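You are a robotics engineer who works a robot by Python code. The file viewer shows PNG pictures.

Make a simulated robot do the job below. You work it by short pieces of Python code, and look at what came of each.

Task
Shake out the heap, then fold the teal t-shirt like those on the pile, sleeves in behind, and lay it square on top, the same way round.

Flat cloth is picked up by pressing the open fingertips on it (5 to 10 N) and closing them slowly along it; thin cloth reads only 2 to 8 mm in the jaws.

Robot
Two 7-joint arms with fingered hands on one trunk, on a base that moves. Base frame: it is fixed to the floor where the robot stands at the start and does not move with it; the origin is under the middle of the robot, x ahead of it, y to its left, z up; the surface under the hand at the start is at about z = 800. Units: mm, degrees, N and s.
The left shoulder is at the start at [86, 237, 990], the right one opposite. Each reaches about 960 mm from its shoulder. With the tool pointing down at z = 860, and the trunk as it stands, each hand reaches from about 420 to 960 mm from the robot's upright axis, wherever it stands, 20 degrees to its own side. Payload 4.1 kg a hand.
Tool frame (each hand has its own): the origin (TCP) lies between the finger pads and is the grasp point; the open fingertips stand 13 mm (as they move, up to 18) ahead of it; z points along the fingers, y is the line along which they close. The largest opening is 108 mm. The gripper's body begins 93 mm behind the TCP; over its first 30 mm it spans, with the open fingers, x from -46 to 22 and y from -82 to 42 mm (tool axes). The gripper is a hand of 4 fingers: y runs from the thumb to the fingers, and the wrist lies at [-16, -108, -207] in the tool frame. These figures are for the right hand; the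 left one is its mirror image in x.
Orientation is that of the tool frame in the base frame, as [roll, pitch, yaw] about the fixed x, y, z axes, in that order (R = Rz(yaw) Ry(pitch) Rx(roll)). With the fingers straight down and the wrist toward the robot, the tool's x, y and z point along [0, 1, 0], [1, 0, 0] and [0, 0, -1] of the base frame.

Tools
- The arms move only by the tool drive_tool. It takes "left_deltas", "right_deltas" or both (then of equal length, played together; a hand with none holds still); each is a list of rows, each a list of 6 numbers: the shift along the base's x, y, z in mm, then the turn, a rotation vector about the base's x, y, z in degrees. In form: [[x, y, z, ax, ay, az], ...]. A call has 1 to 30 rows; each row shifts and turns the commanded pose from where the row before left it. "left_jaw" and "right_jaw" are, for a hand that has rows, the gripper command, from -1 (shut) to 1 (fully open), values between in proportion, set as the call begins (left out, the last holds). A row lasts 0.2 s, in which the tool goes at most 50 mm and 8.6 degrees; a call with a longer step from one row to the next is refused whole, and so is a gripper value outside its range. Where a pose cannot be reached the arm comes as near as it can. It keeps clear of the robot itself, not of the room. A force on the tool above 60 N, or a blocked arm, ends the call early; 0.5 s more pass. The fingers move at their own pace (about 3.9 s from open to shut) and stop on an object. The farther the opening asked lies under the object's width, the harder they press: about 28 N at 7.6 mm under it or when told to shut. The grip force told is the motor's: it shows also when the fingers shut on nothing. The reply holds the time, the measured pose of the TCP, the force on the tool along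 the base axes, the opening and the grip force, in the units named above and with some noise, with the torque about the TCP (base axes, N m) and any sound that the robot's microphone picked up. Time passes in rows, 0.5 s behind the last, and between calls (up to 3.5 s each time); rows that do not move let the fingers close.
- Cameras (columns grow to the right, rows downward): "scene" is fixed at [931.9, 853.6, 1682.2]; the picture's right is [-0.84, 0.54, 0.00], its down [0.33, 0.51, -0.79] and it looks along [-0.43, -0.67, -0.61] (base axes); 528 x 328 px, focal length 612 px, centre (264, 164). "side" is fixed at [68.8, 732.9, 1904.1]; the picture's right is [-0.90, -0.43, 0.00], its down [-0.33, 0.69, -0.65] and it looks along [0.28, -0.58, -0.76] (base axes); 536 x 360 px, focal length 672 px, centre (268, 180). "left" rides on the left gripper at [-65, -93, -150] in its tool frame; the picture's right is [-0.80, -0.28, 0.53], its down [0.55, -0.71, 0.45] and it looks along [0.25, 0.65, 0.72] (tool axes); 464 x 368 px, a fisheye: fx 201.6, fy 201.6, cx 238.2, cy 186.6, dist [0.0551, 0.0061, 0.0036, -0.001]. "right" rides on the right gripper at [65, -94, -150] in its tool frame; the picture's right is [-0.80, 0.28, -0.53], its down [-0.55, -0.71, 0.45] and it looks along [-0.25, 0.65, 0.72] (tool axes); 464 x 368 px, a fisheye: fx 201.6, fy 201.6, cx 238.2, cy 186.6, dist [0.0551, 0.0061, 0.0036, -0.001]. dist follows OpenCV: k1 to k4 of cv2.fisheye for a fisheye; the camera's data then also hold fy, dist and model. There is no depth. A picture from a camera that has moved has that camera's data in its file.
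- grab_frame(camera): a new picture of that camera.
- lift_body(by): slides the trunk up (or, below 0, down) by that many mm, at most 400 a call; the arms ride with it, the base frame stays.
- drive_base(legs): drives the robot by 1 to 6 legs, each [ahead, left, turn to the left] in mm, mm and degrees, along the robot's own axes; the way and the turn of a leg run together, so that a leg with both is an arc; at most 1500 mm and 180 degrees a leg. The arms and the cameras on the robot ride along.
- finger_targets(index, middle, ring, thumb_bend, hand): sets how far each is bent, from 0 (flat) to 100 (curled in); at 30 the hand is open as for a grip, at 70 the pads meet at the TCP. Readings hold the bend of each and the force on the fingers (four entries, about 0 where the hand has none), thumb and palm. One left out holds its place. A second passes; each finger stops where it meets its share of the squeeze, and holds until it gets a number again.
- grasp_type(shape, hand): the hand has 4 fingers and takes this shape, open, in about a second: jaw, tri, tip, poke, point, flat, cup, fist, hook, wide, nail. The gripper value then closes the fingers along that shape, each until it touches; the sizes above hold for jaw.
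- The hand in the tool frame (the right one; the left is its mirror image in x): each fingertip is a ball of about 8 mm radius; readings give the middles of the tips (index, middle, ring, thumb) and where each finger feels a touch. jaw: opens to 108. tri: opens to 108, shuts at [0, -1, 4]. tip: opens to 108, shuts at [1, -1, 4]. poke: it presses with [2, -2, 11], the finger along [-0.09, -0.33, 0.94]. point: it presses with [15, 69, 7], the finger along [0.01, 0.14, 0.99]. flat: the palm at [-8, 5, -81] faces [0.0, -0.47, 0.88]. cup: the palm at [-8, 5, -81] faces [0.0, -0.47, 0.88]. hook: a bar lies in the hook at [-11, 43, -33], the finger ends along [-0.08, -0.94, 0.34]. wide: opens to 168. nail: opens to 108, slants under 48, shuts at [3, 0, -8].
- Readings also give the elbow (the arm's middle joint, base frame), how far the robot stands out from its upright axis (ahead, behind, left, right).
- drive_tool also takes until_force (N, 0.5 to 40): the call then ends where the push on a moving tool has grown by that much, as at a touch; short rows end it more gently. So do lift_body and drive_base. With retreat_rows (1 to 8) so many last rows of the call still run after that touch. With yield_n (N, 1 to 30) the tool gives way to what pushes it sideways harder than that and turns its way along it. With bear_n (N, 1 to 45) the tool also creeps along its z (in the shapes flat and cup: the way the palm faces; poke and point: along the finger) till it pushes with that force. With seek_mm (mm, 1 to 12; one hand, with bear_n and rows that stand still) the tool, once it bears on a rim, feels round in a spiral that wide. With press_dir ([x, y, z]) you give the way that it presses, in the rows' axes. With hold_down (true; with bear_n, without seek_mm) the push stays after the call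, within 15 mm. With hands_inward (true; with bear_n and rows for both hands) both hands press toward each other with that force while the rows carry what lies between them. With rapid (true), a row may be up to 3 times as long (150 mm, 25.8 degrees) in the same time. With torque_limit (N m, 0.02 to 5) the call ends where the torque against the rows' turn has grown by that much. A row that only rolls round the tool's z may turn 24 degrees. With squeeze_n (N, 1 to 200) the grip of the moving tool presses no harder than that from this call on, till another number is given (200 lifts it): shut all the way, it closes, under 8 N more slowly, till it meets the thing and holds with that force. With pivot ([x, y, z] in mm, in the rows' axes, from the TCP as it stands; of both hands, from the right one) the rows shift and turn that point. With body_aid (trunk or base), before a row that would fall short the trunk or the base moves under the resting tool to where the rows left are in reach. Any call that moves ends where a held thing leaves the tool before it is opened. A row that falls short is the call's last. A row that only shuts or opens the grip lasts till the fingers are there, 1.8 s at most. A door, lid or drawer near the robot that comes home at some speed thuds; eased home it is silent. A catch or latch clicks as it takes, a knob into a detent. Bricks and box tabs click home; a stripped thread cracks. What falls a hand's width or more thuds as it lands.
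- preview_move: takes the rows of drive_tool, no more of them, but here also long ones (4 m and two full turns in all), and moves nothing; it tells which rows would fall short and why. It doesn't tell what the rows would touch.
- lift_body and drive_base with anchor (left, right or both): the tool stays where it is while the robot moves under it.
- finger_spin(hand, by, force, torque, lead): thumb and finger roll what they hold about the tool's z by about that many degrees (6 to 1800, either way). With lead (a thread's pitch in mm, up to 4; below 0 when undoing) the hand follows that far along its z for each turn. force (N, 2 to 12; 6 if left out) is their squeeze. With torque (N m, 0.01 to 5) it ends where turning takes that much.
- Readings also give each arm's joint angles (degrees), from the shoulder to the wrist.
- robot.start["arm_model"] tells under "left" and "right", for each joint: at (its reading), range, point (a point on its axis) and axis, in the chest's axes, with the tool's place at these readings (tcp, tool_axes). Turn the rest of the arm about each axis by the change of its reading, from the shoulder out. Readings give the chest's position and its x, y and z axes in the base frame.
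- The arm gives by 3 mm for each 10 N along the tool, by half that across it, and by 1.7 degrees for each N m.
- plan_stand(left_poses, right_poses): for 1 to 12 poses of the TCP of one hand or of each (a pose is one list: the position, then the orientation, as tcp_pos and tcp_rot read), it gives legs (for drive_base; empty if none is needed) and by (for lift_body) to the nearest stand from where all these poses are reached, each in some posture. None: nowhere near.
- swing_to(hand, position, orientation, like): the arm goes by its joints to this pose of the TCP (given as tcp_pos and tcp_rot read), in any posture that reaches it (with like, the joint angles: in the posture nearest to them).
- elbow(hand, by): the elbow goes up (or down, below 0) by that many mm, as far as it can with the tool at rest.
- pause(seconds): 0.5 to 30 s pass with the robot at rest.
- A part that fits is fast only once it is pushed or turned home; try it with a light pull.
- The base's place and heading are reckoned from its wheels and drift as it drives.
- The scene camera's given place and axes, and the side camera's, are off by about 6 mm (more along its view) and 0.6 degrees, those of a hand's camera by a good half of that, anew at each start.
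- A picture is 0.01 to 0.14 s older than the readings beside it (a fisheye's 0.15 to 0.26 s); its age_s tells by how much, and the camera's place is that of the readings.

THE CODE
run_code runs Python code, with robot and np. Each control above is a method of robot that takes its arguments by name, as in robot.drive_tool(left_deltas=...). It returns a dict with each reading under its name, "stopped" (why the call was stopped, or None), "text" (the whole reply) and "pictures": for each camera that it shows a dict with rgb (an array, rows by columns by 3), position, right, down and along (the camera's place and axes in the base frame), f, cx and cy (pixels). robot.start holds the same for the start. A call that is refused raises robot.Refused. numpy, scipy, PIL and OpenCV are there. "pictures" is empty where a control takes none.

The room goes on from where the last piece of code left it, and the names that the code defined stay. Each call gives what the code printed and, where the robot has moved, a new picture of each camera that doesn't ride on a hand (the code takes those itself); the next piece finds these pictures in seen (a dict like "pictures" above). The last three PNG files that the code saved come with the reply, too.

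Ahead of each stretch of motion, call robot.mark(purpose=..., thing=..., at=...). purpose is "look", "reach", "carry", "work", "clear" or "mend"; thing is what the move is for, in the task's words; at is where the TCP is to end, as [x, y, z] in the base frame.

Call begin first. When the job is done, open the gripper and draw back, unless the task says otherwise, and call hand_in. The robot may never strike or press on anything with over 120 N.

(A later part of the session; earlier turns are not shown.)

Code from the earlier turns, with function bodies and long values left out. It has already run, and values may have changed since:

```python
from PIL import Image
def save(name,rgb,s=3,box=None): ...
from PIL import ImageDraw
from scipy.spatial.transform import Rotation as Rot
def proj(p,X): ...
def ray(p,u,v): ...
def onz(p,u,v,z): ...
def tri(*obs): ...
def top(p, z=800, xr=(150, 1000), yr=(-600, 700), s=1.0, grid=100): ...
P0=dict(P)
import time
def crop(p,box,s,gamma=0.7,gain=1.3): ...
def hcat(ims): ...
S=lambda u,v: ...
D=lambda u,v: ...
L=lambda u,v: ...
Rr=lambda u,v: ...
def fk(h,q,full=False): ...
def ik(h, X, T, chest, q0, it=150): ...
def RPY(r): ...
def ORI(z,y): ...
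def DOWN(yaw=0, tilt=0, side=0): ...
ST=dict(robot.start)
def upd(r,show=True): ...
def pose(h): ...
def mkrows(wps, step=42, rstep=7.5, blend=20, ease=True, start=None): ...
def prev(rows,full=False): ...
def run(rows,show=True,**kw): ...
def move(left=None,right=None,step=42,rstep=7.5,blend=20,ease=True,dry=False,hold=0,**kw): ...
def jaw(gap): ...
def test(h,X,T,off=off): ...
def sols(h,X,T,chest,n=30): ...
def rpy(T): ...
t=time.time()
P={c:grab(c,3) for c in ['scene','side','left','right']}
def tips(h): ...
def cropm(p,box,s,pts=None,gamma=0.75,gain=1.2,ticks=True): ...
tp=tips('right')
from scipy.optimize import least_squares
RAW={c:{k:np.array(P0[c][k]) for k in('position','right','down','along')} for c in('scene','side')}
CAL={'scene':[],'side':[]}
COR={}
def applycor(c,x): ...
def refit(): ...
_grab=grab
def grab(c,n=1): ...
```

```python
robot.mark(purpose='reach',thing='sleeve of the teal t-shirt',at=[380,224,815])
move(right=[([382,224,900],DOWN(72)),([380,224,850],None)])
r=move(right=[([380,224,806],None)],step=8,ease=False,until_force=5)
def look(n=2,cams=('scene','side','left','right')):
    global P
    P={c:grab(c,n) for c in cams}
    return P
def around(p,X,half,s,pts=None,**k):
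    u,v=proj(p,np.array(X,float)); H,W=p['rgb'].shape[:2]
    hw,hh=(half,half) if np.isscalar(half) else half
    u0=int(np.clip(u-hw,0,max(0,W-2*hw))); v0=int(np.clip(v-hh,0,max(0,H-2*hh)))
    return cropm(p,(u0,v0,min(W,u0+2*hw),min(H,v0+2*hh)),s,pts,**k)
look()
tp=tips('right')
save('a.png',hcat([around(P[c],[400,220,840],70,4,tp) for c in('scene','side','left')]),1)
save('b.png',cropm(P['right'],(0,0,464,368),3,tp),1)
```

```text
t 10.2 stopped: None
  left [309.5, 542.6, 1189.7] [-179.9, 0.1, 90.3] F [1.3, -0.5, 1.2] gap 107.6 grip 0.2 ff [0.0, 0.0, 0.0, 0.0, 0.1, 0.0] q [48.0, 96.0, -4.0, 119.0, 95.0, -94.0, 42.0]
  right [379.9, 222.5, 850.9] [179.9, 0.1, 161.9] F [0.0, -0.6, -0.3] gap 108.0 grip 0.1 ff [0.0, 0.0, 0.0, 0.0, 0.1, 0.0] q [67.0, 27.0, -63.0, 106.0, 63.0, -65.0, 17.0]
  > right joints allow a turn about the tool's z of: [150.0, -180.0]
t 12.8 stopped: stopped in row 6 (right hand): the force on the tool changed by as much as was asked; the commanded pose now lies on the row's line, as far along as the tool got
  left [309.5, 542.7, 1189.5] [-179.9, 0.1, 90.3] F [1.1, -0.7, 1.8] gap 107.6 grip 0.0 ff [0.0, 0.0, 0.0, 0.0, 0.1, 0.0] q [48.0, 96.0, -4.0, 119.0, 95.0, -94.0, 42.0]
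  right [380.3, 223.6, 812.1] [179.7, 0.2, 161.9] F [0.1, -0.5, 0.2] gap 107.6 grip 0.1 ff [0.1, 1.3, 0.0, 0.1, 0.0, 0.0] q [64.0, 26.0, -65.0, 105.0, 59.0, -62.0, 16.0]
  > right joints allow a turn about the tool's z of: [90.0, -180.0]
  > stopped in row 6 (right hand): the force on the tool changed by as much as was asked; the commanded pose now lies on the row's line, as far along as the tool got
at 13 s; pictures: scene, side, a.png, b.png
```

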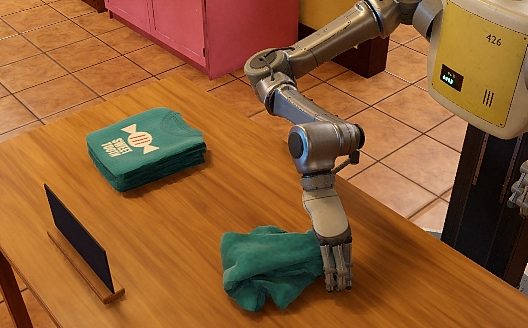

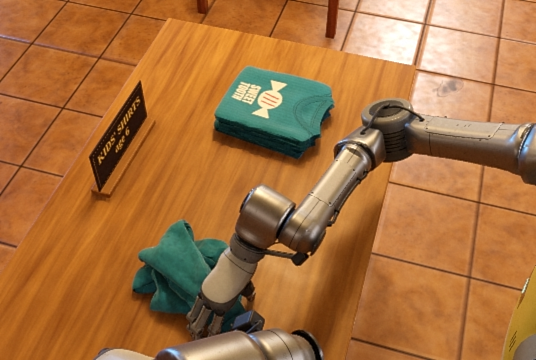

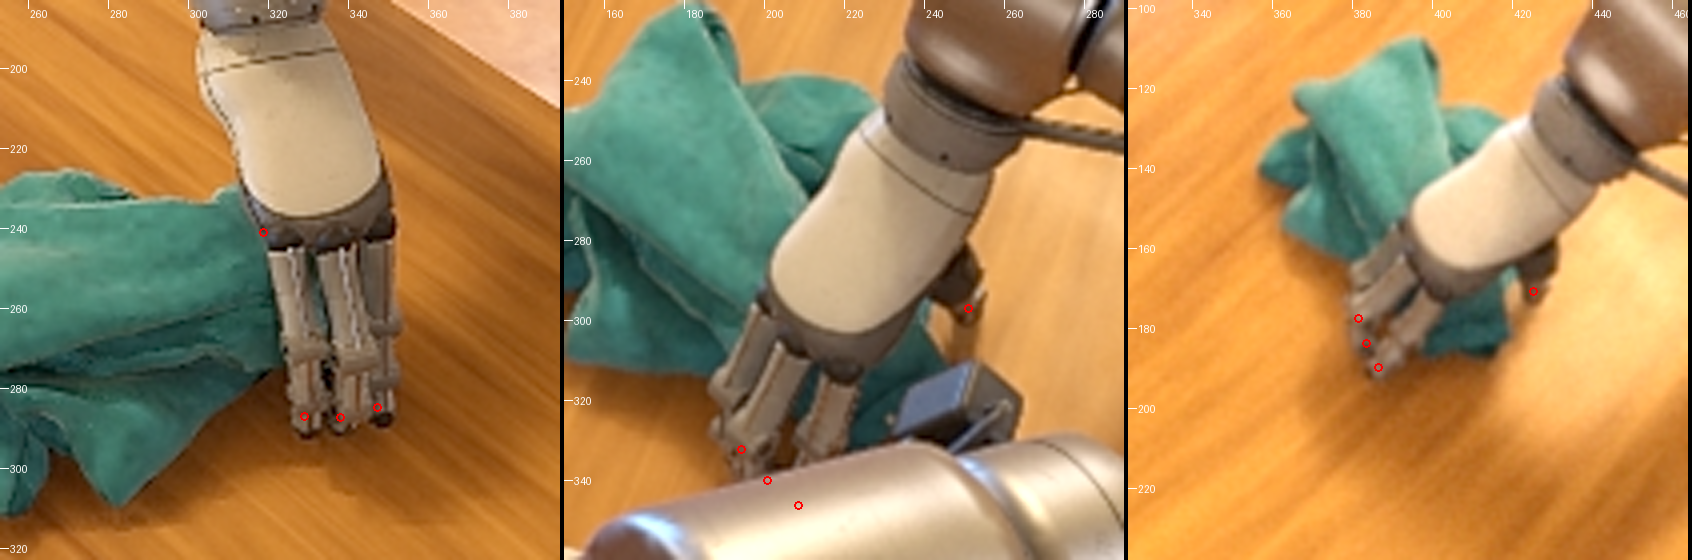

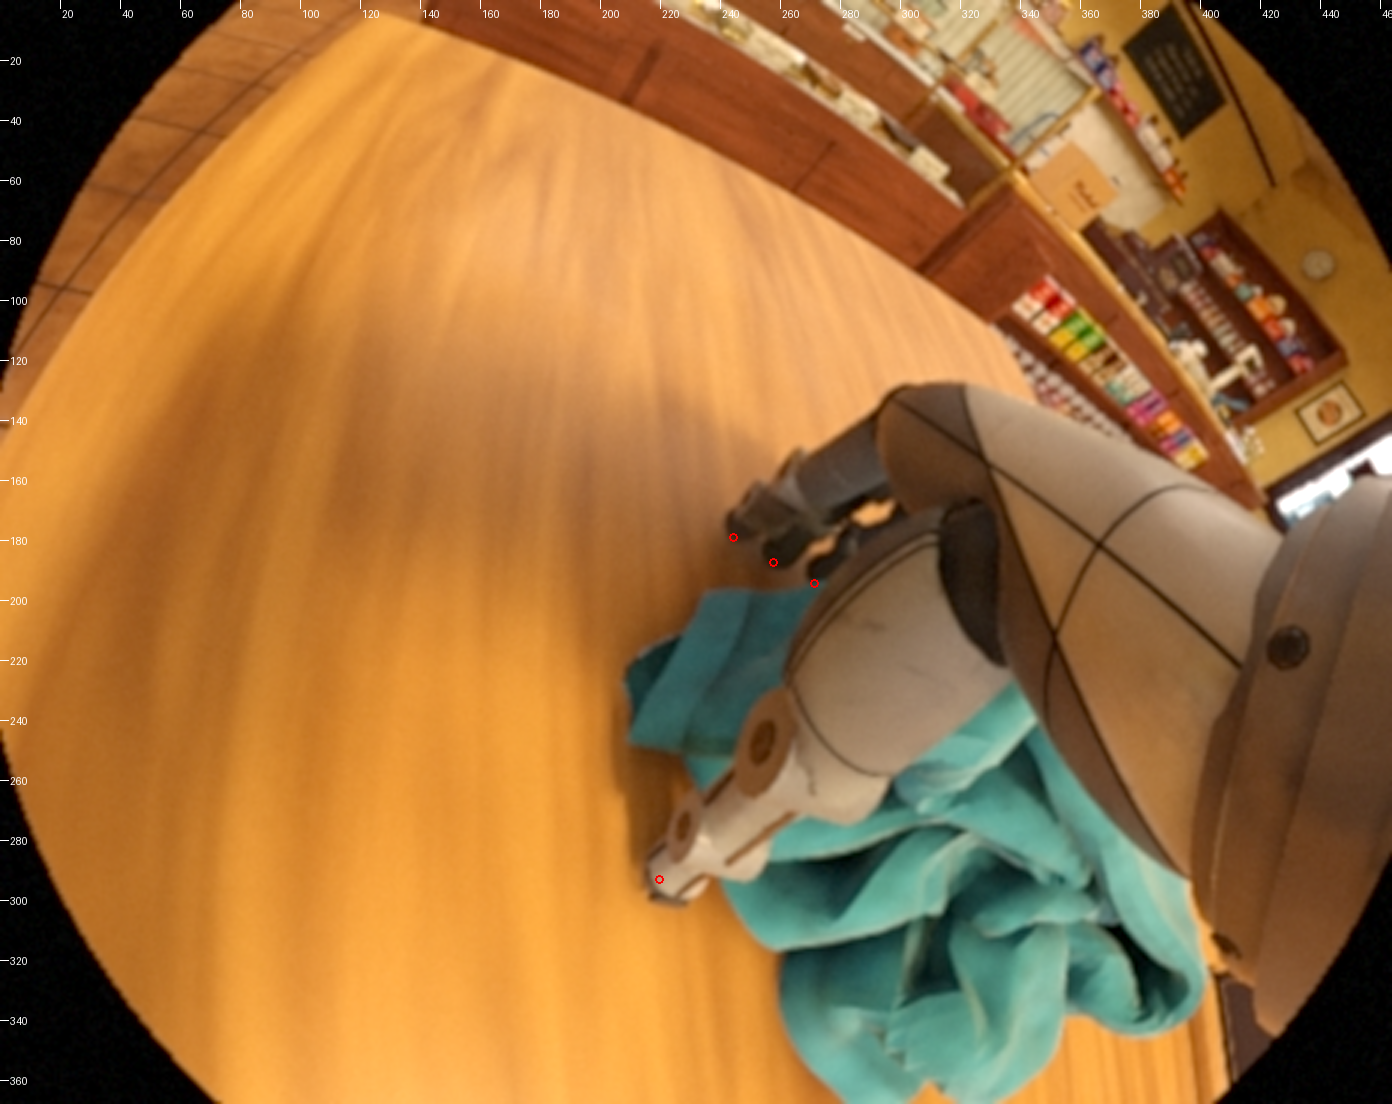

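```python
Z=[0]*6
r=upd(robot.drive_tool(right_deltas=[Z]*18,right_jaw=-1,bear_n=4))
print(ST['right_fingertips'],ST['right_bend'])
look()
save('a.png',hcat([around(P[c],[400,220,840],70,4) for c in('scene','side','left')]),1)
save('b.png',around(P['right'],pose('right')[0],100,5),1)
```

```text
t 21.6 stopped: None
  left [309.3, 542.5, 1189.8] [-179.9, 0.1, 90.3] F [1.3, -0.6, 1.8] gap 107.6 grip 0.0 ff [0.1, 0.1, 0.0, 0.1, 0.0, 0.1] q [48.0, 96.0, -4.0, 119.0, 95.0, -94.0, 42.0]
  right [380.6, 223.2, 814.4] [179.9, 0.3, 161.8] F [1.7, -2.0, 3.8] gap 0.0 grip 28.1 ff [0.0, 4.4, 0.0, 0.0, 0.0, 0.0] q [64.0, 26.0, -65.0, 105.0, 60.0, -62.0, 16.0]
  > right joints allow a turn about the tool's z of: [90.0, -180.0]
[[8.4, 5.2, 5.3], [-9.1, 4.4, 5.8], [-26.6, 0.7, 0.1], [1.7, -9.6, 5.1]] [70.0, 70.0, 72.0, 70.0]
at 22 s; pictures: scene, side, a.png, b.png
```

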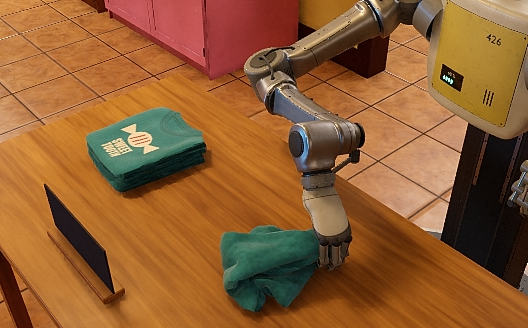

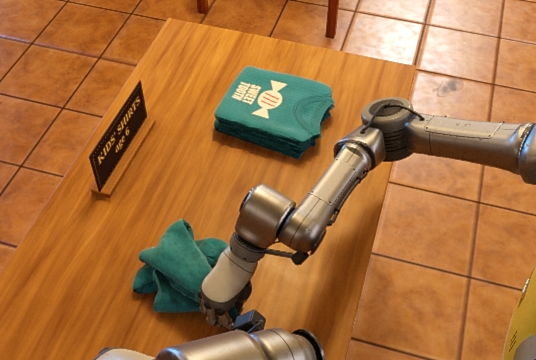

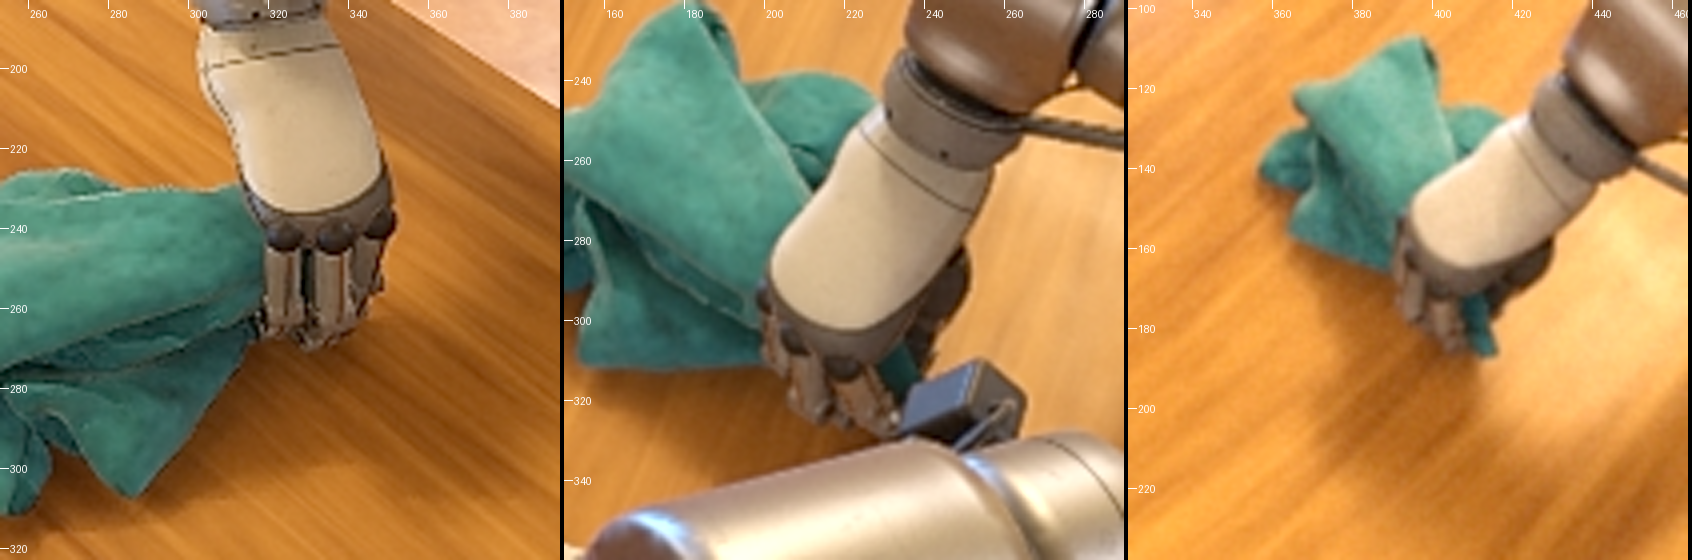

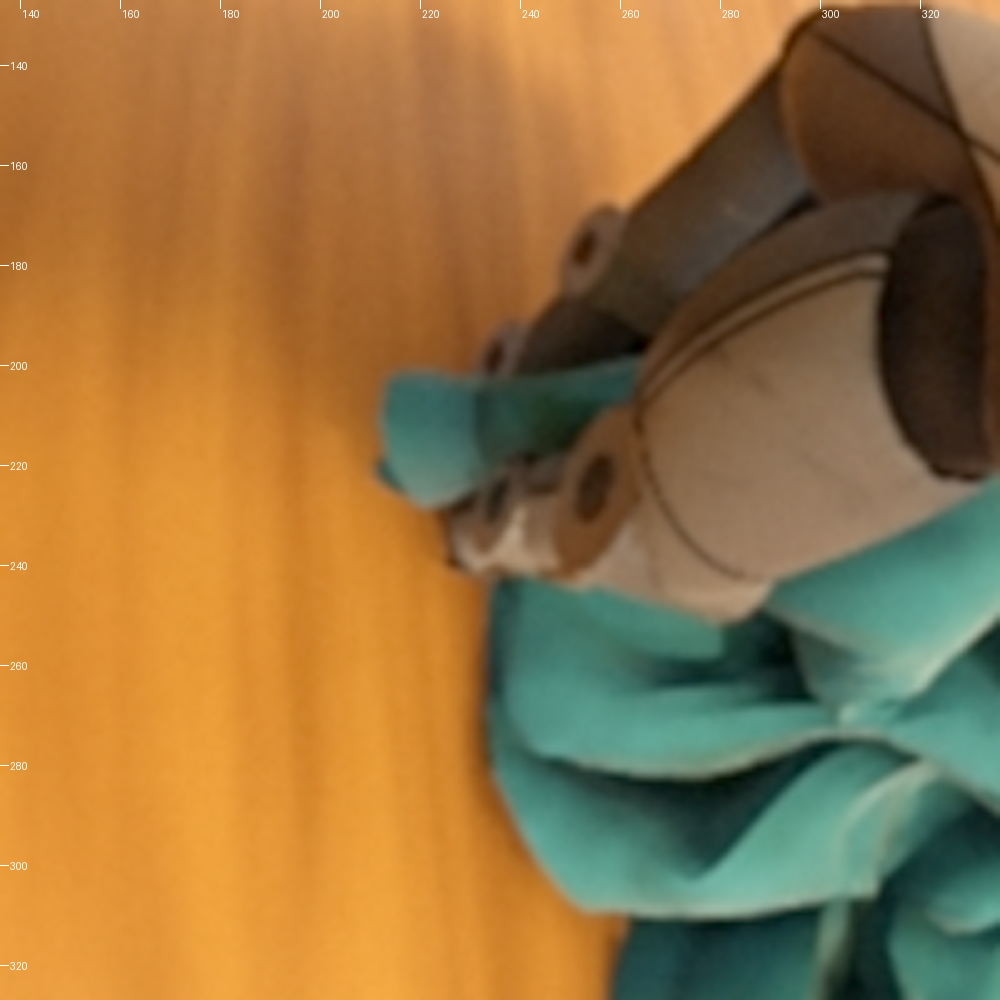

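```python
robot.mark(purpose='work',thing='the heap: lift to shake it out',at=[450,190,1450])
move(right=[([395,220,900],None),([420,210,1000],DOWN(62,10))],step=30)
print(ST['right_fingertips'])
look()
save('a.png',hcat([around(P[c],[430,210,920],90,3.3) for c in('scene','side','left')]),1)
save('b.png',around(P['right'],pose('right')[0],100,4),1)
```

```text
t 24.5 stopped: None
  left [309.6, 542.6, 1189.6] [-179.9, 0.1, 90.3] F [0.6, -0.6, 1.9] gap 107.6 grip 0.0 ff [0.0, 0.0, 0.0, 0.0, 0.0, 0.0] q [48.0, 96.0, -4.0, 119.0, 95.0, -94.0, 42.0]
  right [419.0, 210.3, 996.3] [170.2, -0.2, 152.2] F [-0.6, 0.0, 0.1] gap 0.0 grip 27.6 ff [0.1, 0.0, 0.0, 0.0, 0.0, 0.0] q [74.0, 31.0, -52.0, 109.0, 65.0, -67.0, 26.0]
  > right joints allow a turn about the tool's z of: [150.0, -180.0]
[[8.4, 5.2, 5.3], [-7.6, 3.8, 6.3], [-26.6, 0.7, 0.1], [1.7, -9.6, 5.1]]
at 25 s; pictures: scene, side, a.png, b.png
```

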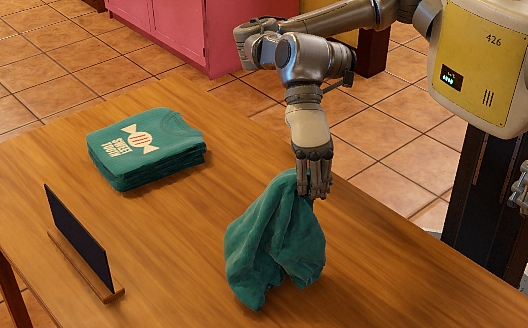

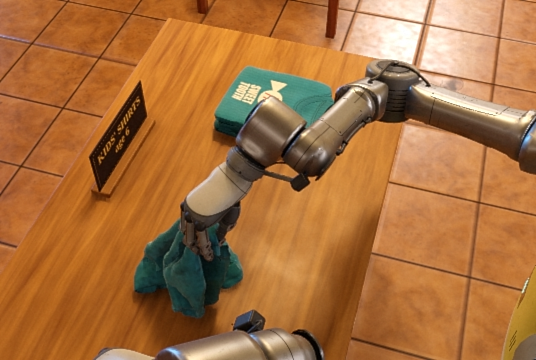

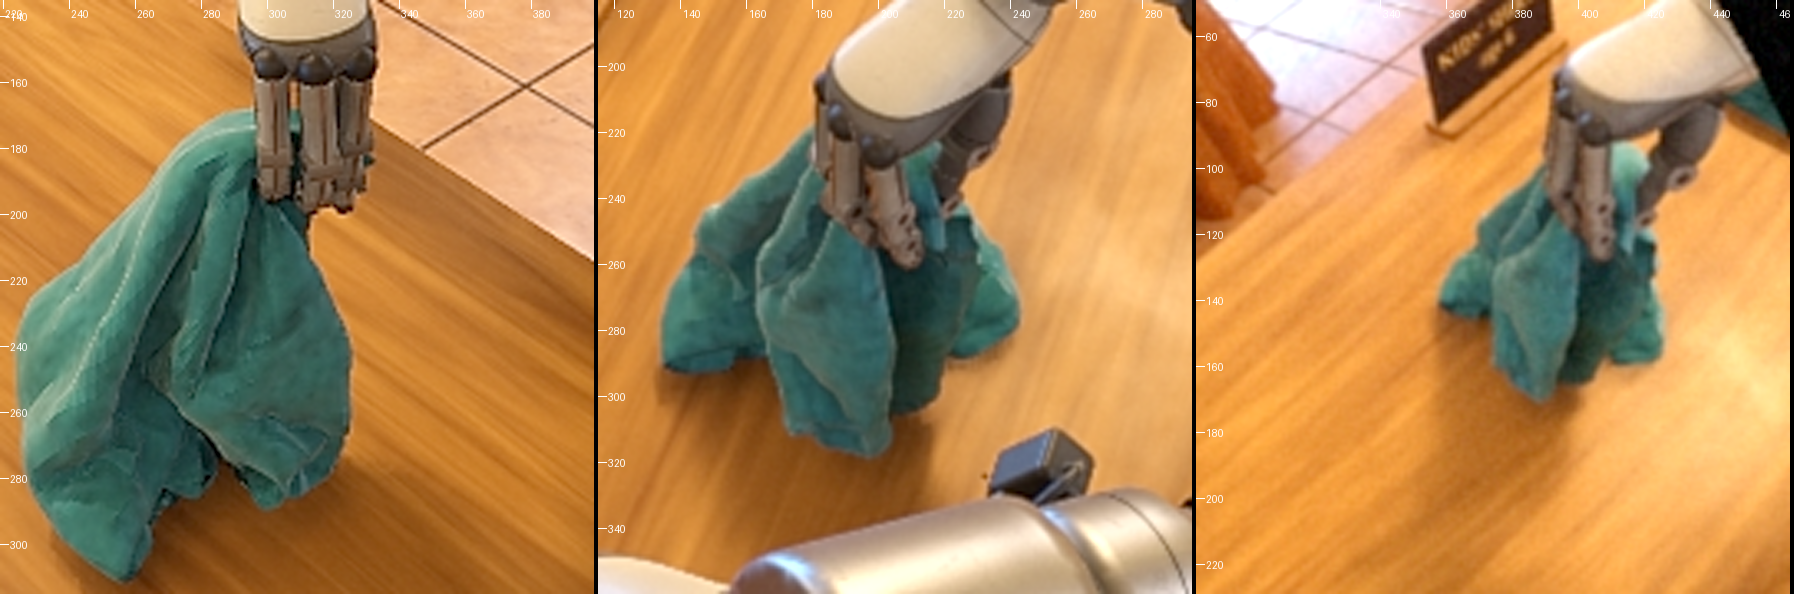

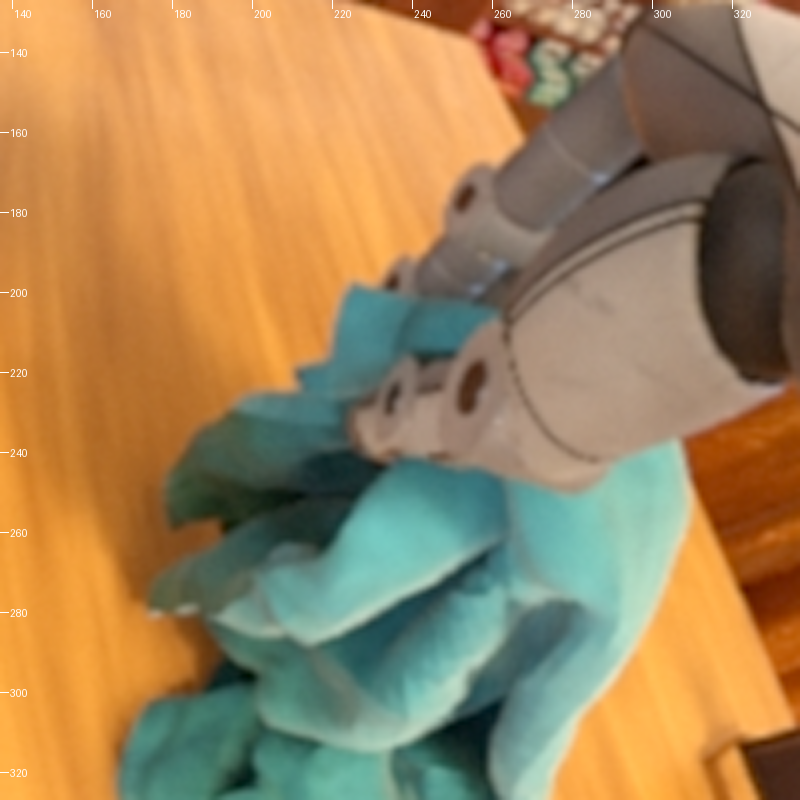

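```python
t=time.time()
move(right=[([450,190,1450],DOWN(45,40))],step=48)
rows=[[0,0,-70,0,0,0],Z,[0,0,90,0,0,0],Z,[0,0,-90,0,0,0],Z,[0,0,90,0,0,0],Z,[0,0,-90,0,0,0],Z,[0,0,70,0,0,0],Z,Z,Z]
r=upd(robot.drive_tool(right_deltas=rows,rapid=True))
print(time.time()-t)
look()
def full(cs=('scene','side'),s=1.75,pts=None):
    return hcat([cropm(P[c],(0,0,P[c]['rgb'].shape[1],P[c]['rgb'].shape[0]),s,pts,0.8,1.15,False) for c in cs])
save('a.png',hcat([around(P[c],[450,190,1200],(110,164),3) for c in('scene','side')]),1)
save('b.png',full(('left','right'),2),1)
```

```text
t 27.9 stopped: None
  left [309.8, 542.5, 1189.5] [-179.9, 0.1, 90.3] F [0.5, -0.3, 2.0] gap 107.6 grip 0.0 ff [0.0, 0.1, 0.0, 0.0, 0.0, 0.0] q [49.0, 96.0, -4.0, 119.0, 95.0, -94.0, 42.0]
  right [451.5, 190.5, 1451.1] [140.0, 0.3, 135.0] F [0.0, 0.8, -2.0] gap 0.0 grip 27.6 ff [0.0, 0.0, 0.0, 0.0, 0.1, 0.0] q [106.0, 34.0, -34.0, 88.0, 64.0, -70.0, 36.0]
  > right joints allow a turn about the tool's z of: [120.0, -70.0]
t 31.2 stopped: None
  left [309.3, 542.8, 1189.6] [-179.9, 0.1, 90.3] F [0.3, 0.0, 1.3] gap 107.6 grip 0.0 ff [0.0, 0.0, 0.0, 0.1, 0.0, 0.0] q [48.0, 96.0, -4.0, 119.0, 95.0, -94.0, 42.0]
  right [450.9, 190.8, 1450.3] [139.6, 0.2, 134.9] F [1.2, -0.9, -1.1] gap 0.0 grip 28.0 ff [0.0, 0.1, 0.0, 0.0, 0.1, 0.0] q [105.0, 35.0, -34.0, 88.0, 64.0, -69.0, 36.0]
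  > right joints allow a turn about the tool's z of: [120.0, -70.0]
107.42089700698853
at 31 s; pictures: scene, side, a.png, b.png
```

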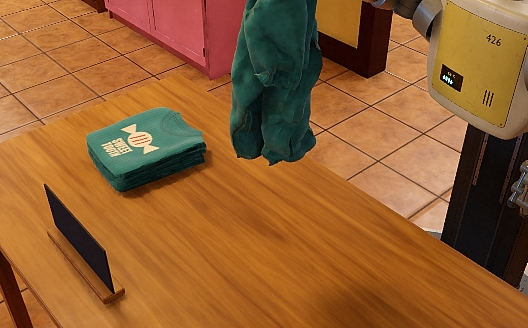

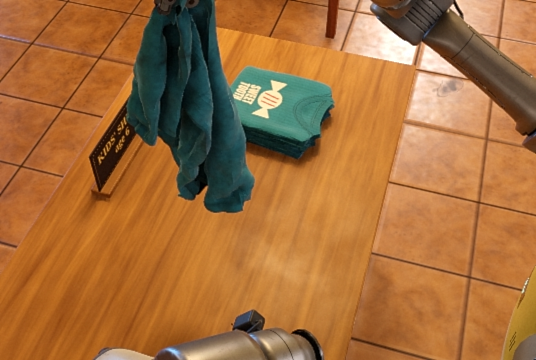

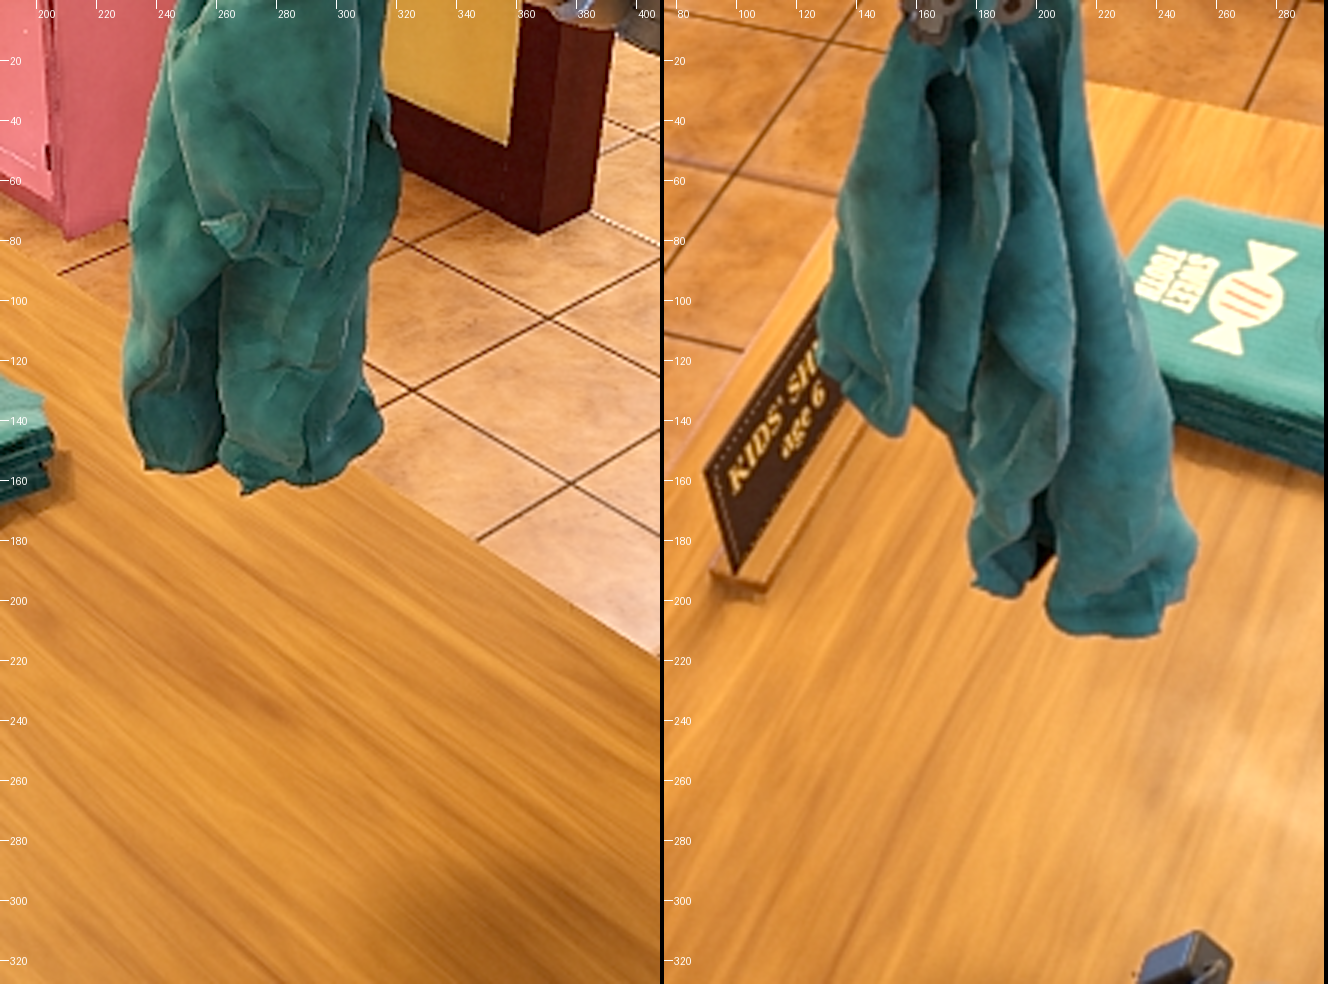

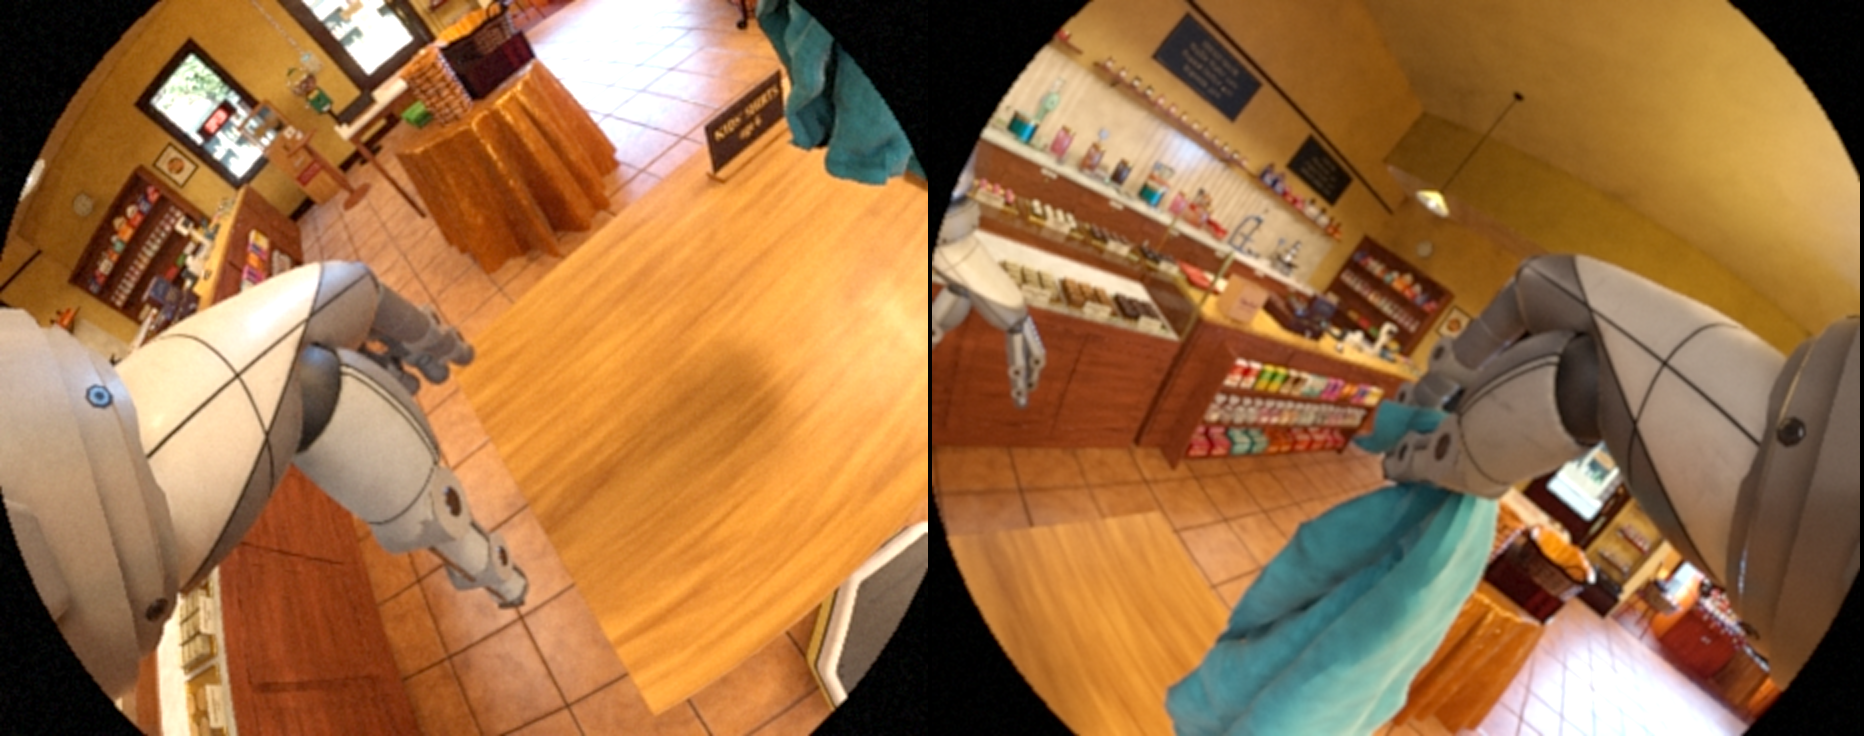

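```python
look(4)
save('a.png',hcat([cropm(P['scene'],(215,0,335,175),6,gamma=0.7,gain=1.6),cropm(P['side'],(115,0,265,220),5,gamma=0.7,gain=1.6)]),1)
save('b.png',hcat([cropm(P['left'],(364,0,464,110),7,gamma=0.8,gain=1.3),cropm(P['right'],(110,180,310,368),5,gamma=0.8,gain=1.2)]),1)
print(tri((P['scene'],269,164),(P['side'],179,196),(P['left'],397,71)))
print(tri((P['scene'],315,142),(P['side'],205,208),(P['left'],414,85)))
print(tri((P['scene'],294,88),(P['side'],154,144)))
```

```text
(array([ 489. ,  168.9, 1056.2]), [array([1.1, 1.2]), array([ 1.3, -2.5]), array([-1.1,  0.5])])
(array([ 418.9,  200.3, 1088. ]), [array([0.8, 3.8]), array([2.6, 2.1]), array([ 0. , -5.4])])
(array([ 481.4,  221.4, 1228. ]), [array([0.3, 0.4]), array([ 0. , -0.6])])
at 32 s; pictures: a.png, b.png
```

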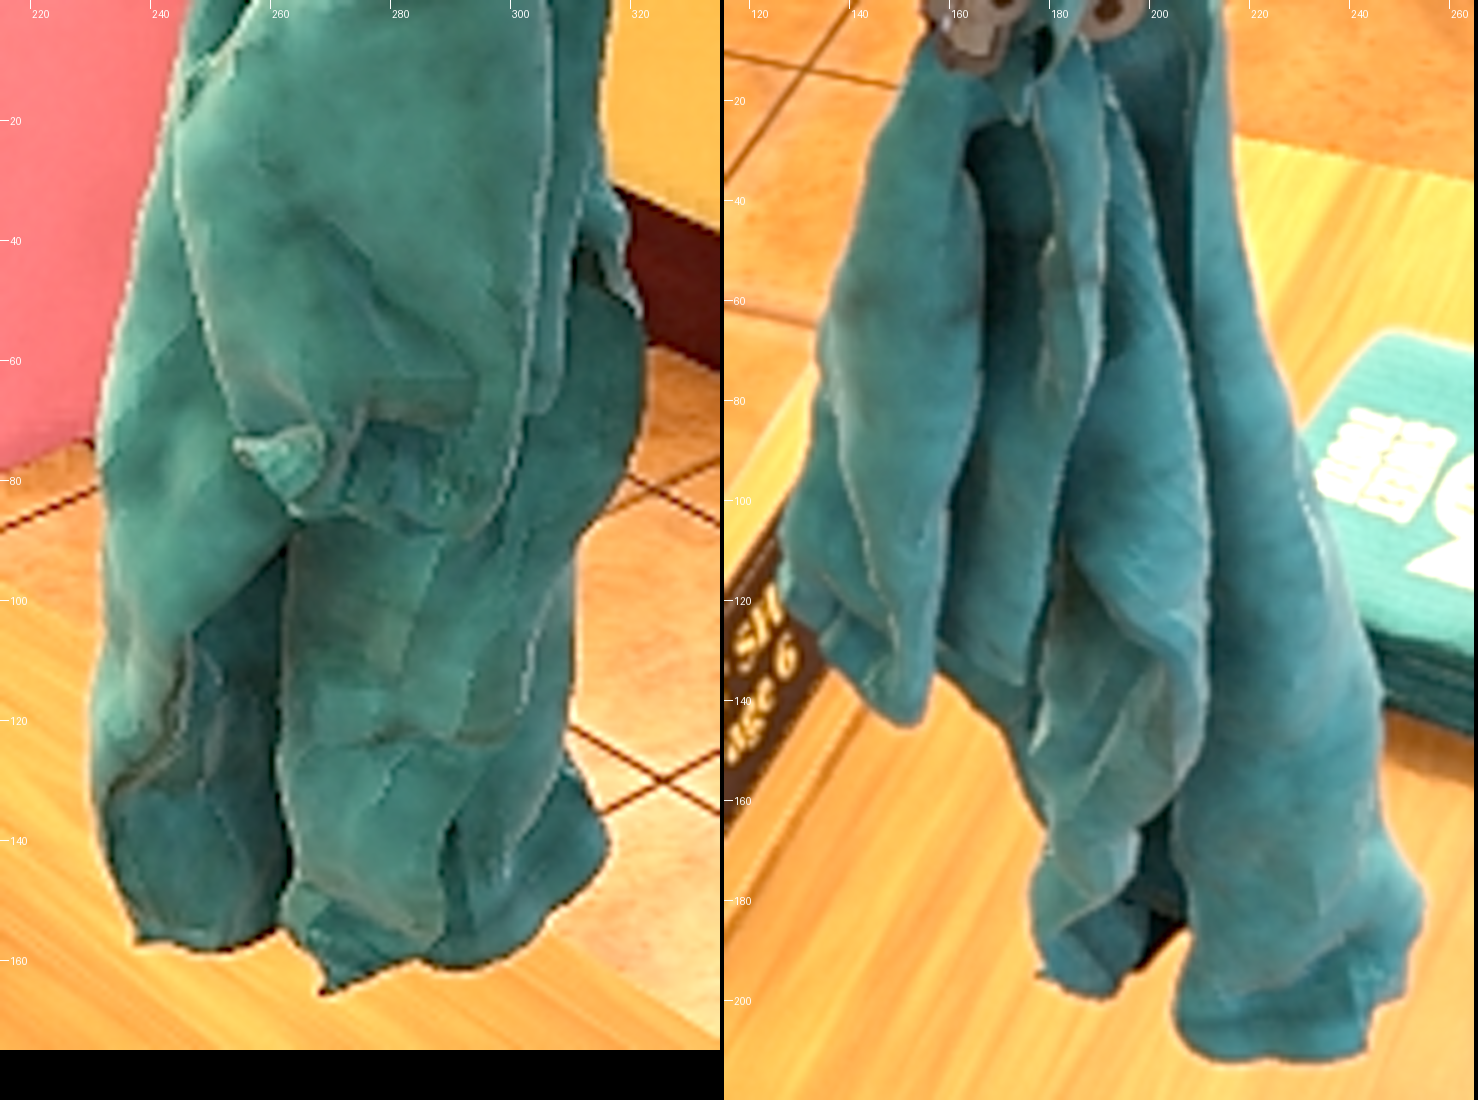

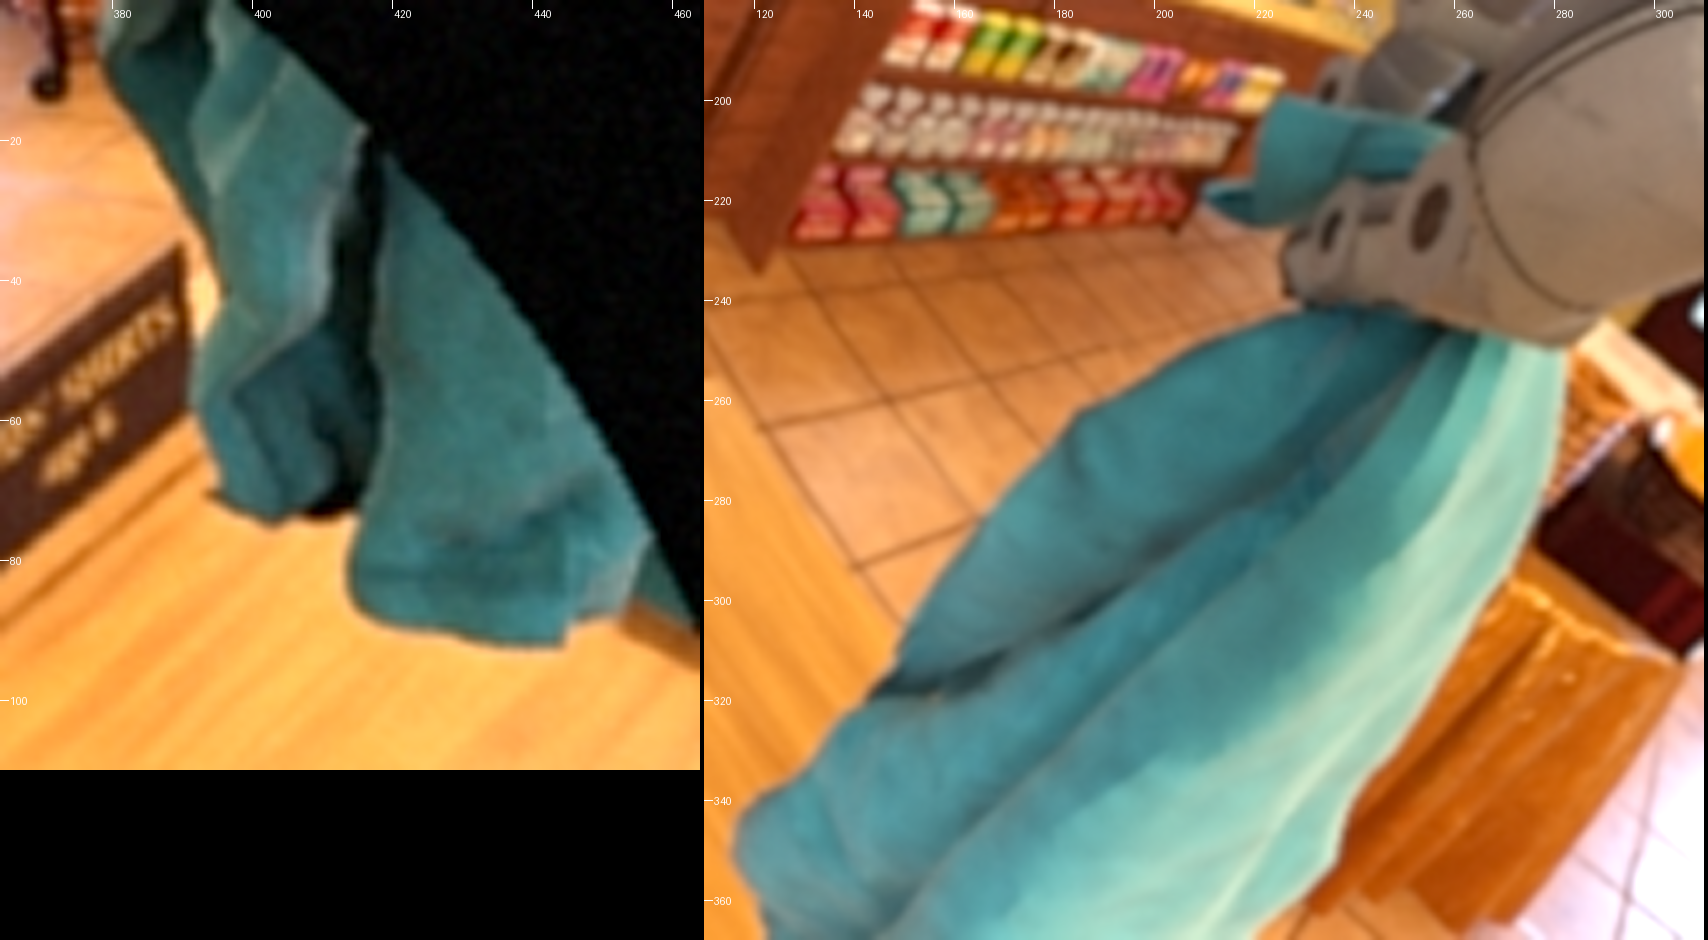

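```python
CAMT={}
for h in('left','right'):
    X,T=pose(h); p=P[h]
    CAMT[h]={k:(T.T@(p[k]-X) if k=='position' else T.T@p[k]) for k in('position','right','down','along')}
def vcam(h,X,T):
    p=dict(P[h]); 
    for k,v in CAMT[h].items(): p[k]=T@v+(np.array(X) if k=='position' else 0)
    return p
XL=[420,380,1120]; TL=DOWN(-35,45)
v=vcam('left',XL,TL); print(v['position'].round(),proj(v,np.array([[470,190,z] for z in(1310,1200,1100,1000,920)])).round())
move(left=[(XL,TL)],right=[([470,190,1310],None)],dry=True)
```

```text
[ 241.  425. 1160.] [[250.  55.]
 [291. 106.]
 [327. 159.]
 [357. 209.]
 [374. 244.]]
9 rows
preview: every row is in reach
left fingertips at the last pose, as now bent (base frame): [[451.0, 345.0, 1162.0], [463.0, 360.0, 1162.0], [471.0, 376.0, 1165.0], [389.0, 408.0, 1077.0]]
right fingertips at the last pose, as now bent (base frame): [[469.0, 201.0, 1310.0], [482.0, 190.0, 1308.0], [489.0, 170.0, 1310.0], [467.0, 188.0, 1301.0]]
at 32 s; pictures: scene, side
```

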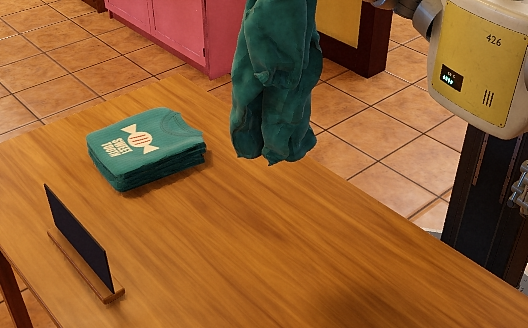

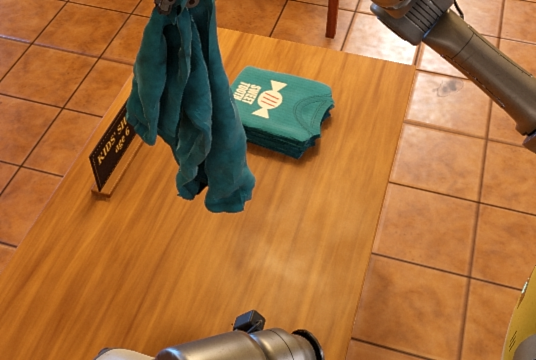

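```python
robot.mark(purpose='reach',thing='the hanging t-shirt',at=[440,350,1060])
move(left=[([440,350,1060],DOWN(-38,45))],right=[([470,190,1310],None)],hold=2)
look(4)
save('a.png',hcat([cropm(P['scene'],(200,0,350,270),4,gamma=0.7,gain=1.6),cropm(P['side'],(120,50,280,300),4.4,gamma=0.7,gain=1.6)]),1)
save('b.png',cropm(P['left'],(170,0,440,270),4,gamma=0.8,gain=1.3),1)
```

```text
t 35.8 stopped: None
  left [438.8, 349.1, 1060.9] [135.0, 0.0, 52.1] F [1.3, -0.2, 0.1] gap 107.6 grip 0.1 ff [0.0, 0.0, 0.0, 0.1, 0.0, 0.0] q [25.0, 59.0, -6.0, 129.0, 59.0, -42.0, 17.0]
  right [470.4, 189.8, 1309.7] [139.6, 0.2, 134.9] F [0.3, 0.4, -0.9] gap 0.0 grip 27.5 ff [0.0, 0.1, 0.0, 0.0, 0.0, 0.0] q [89.0, 35.0, -38.0, 104.0, 51.0, -64.0, 43.0]
  > left joints allow a turn about the tool's z of: [200.0, -90.0]
  > right joints allow a turn about the tool's z of: [140.0, -120.0]
at 36 s; pictures: scene, side, a.png, b.png
```

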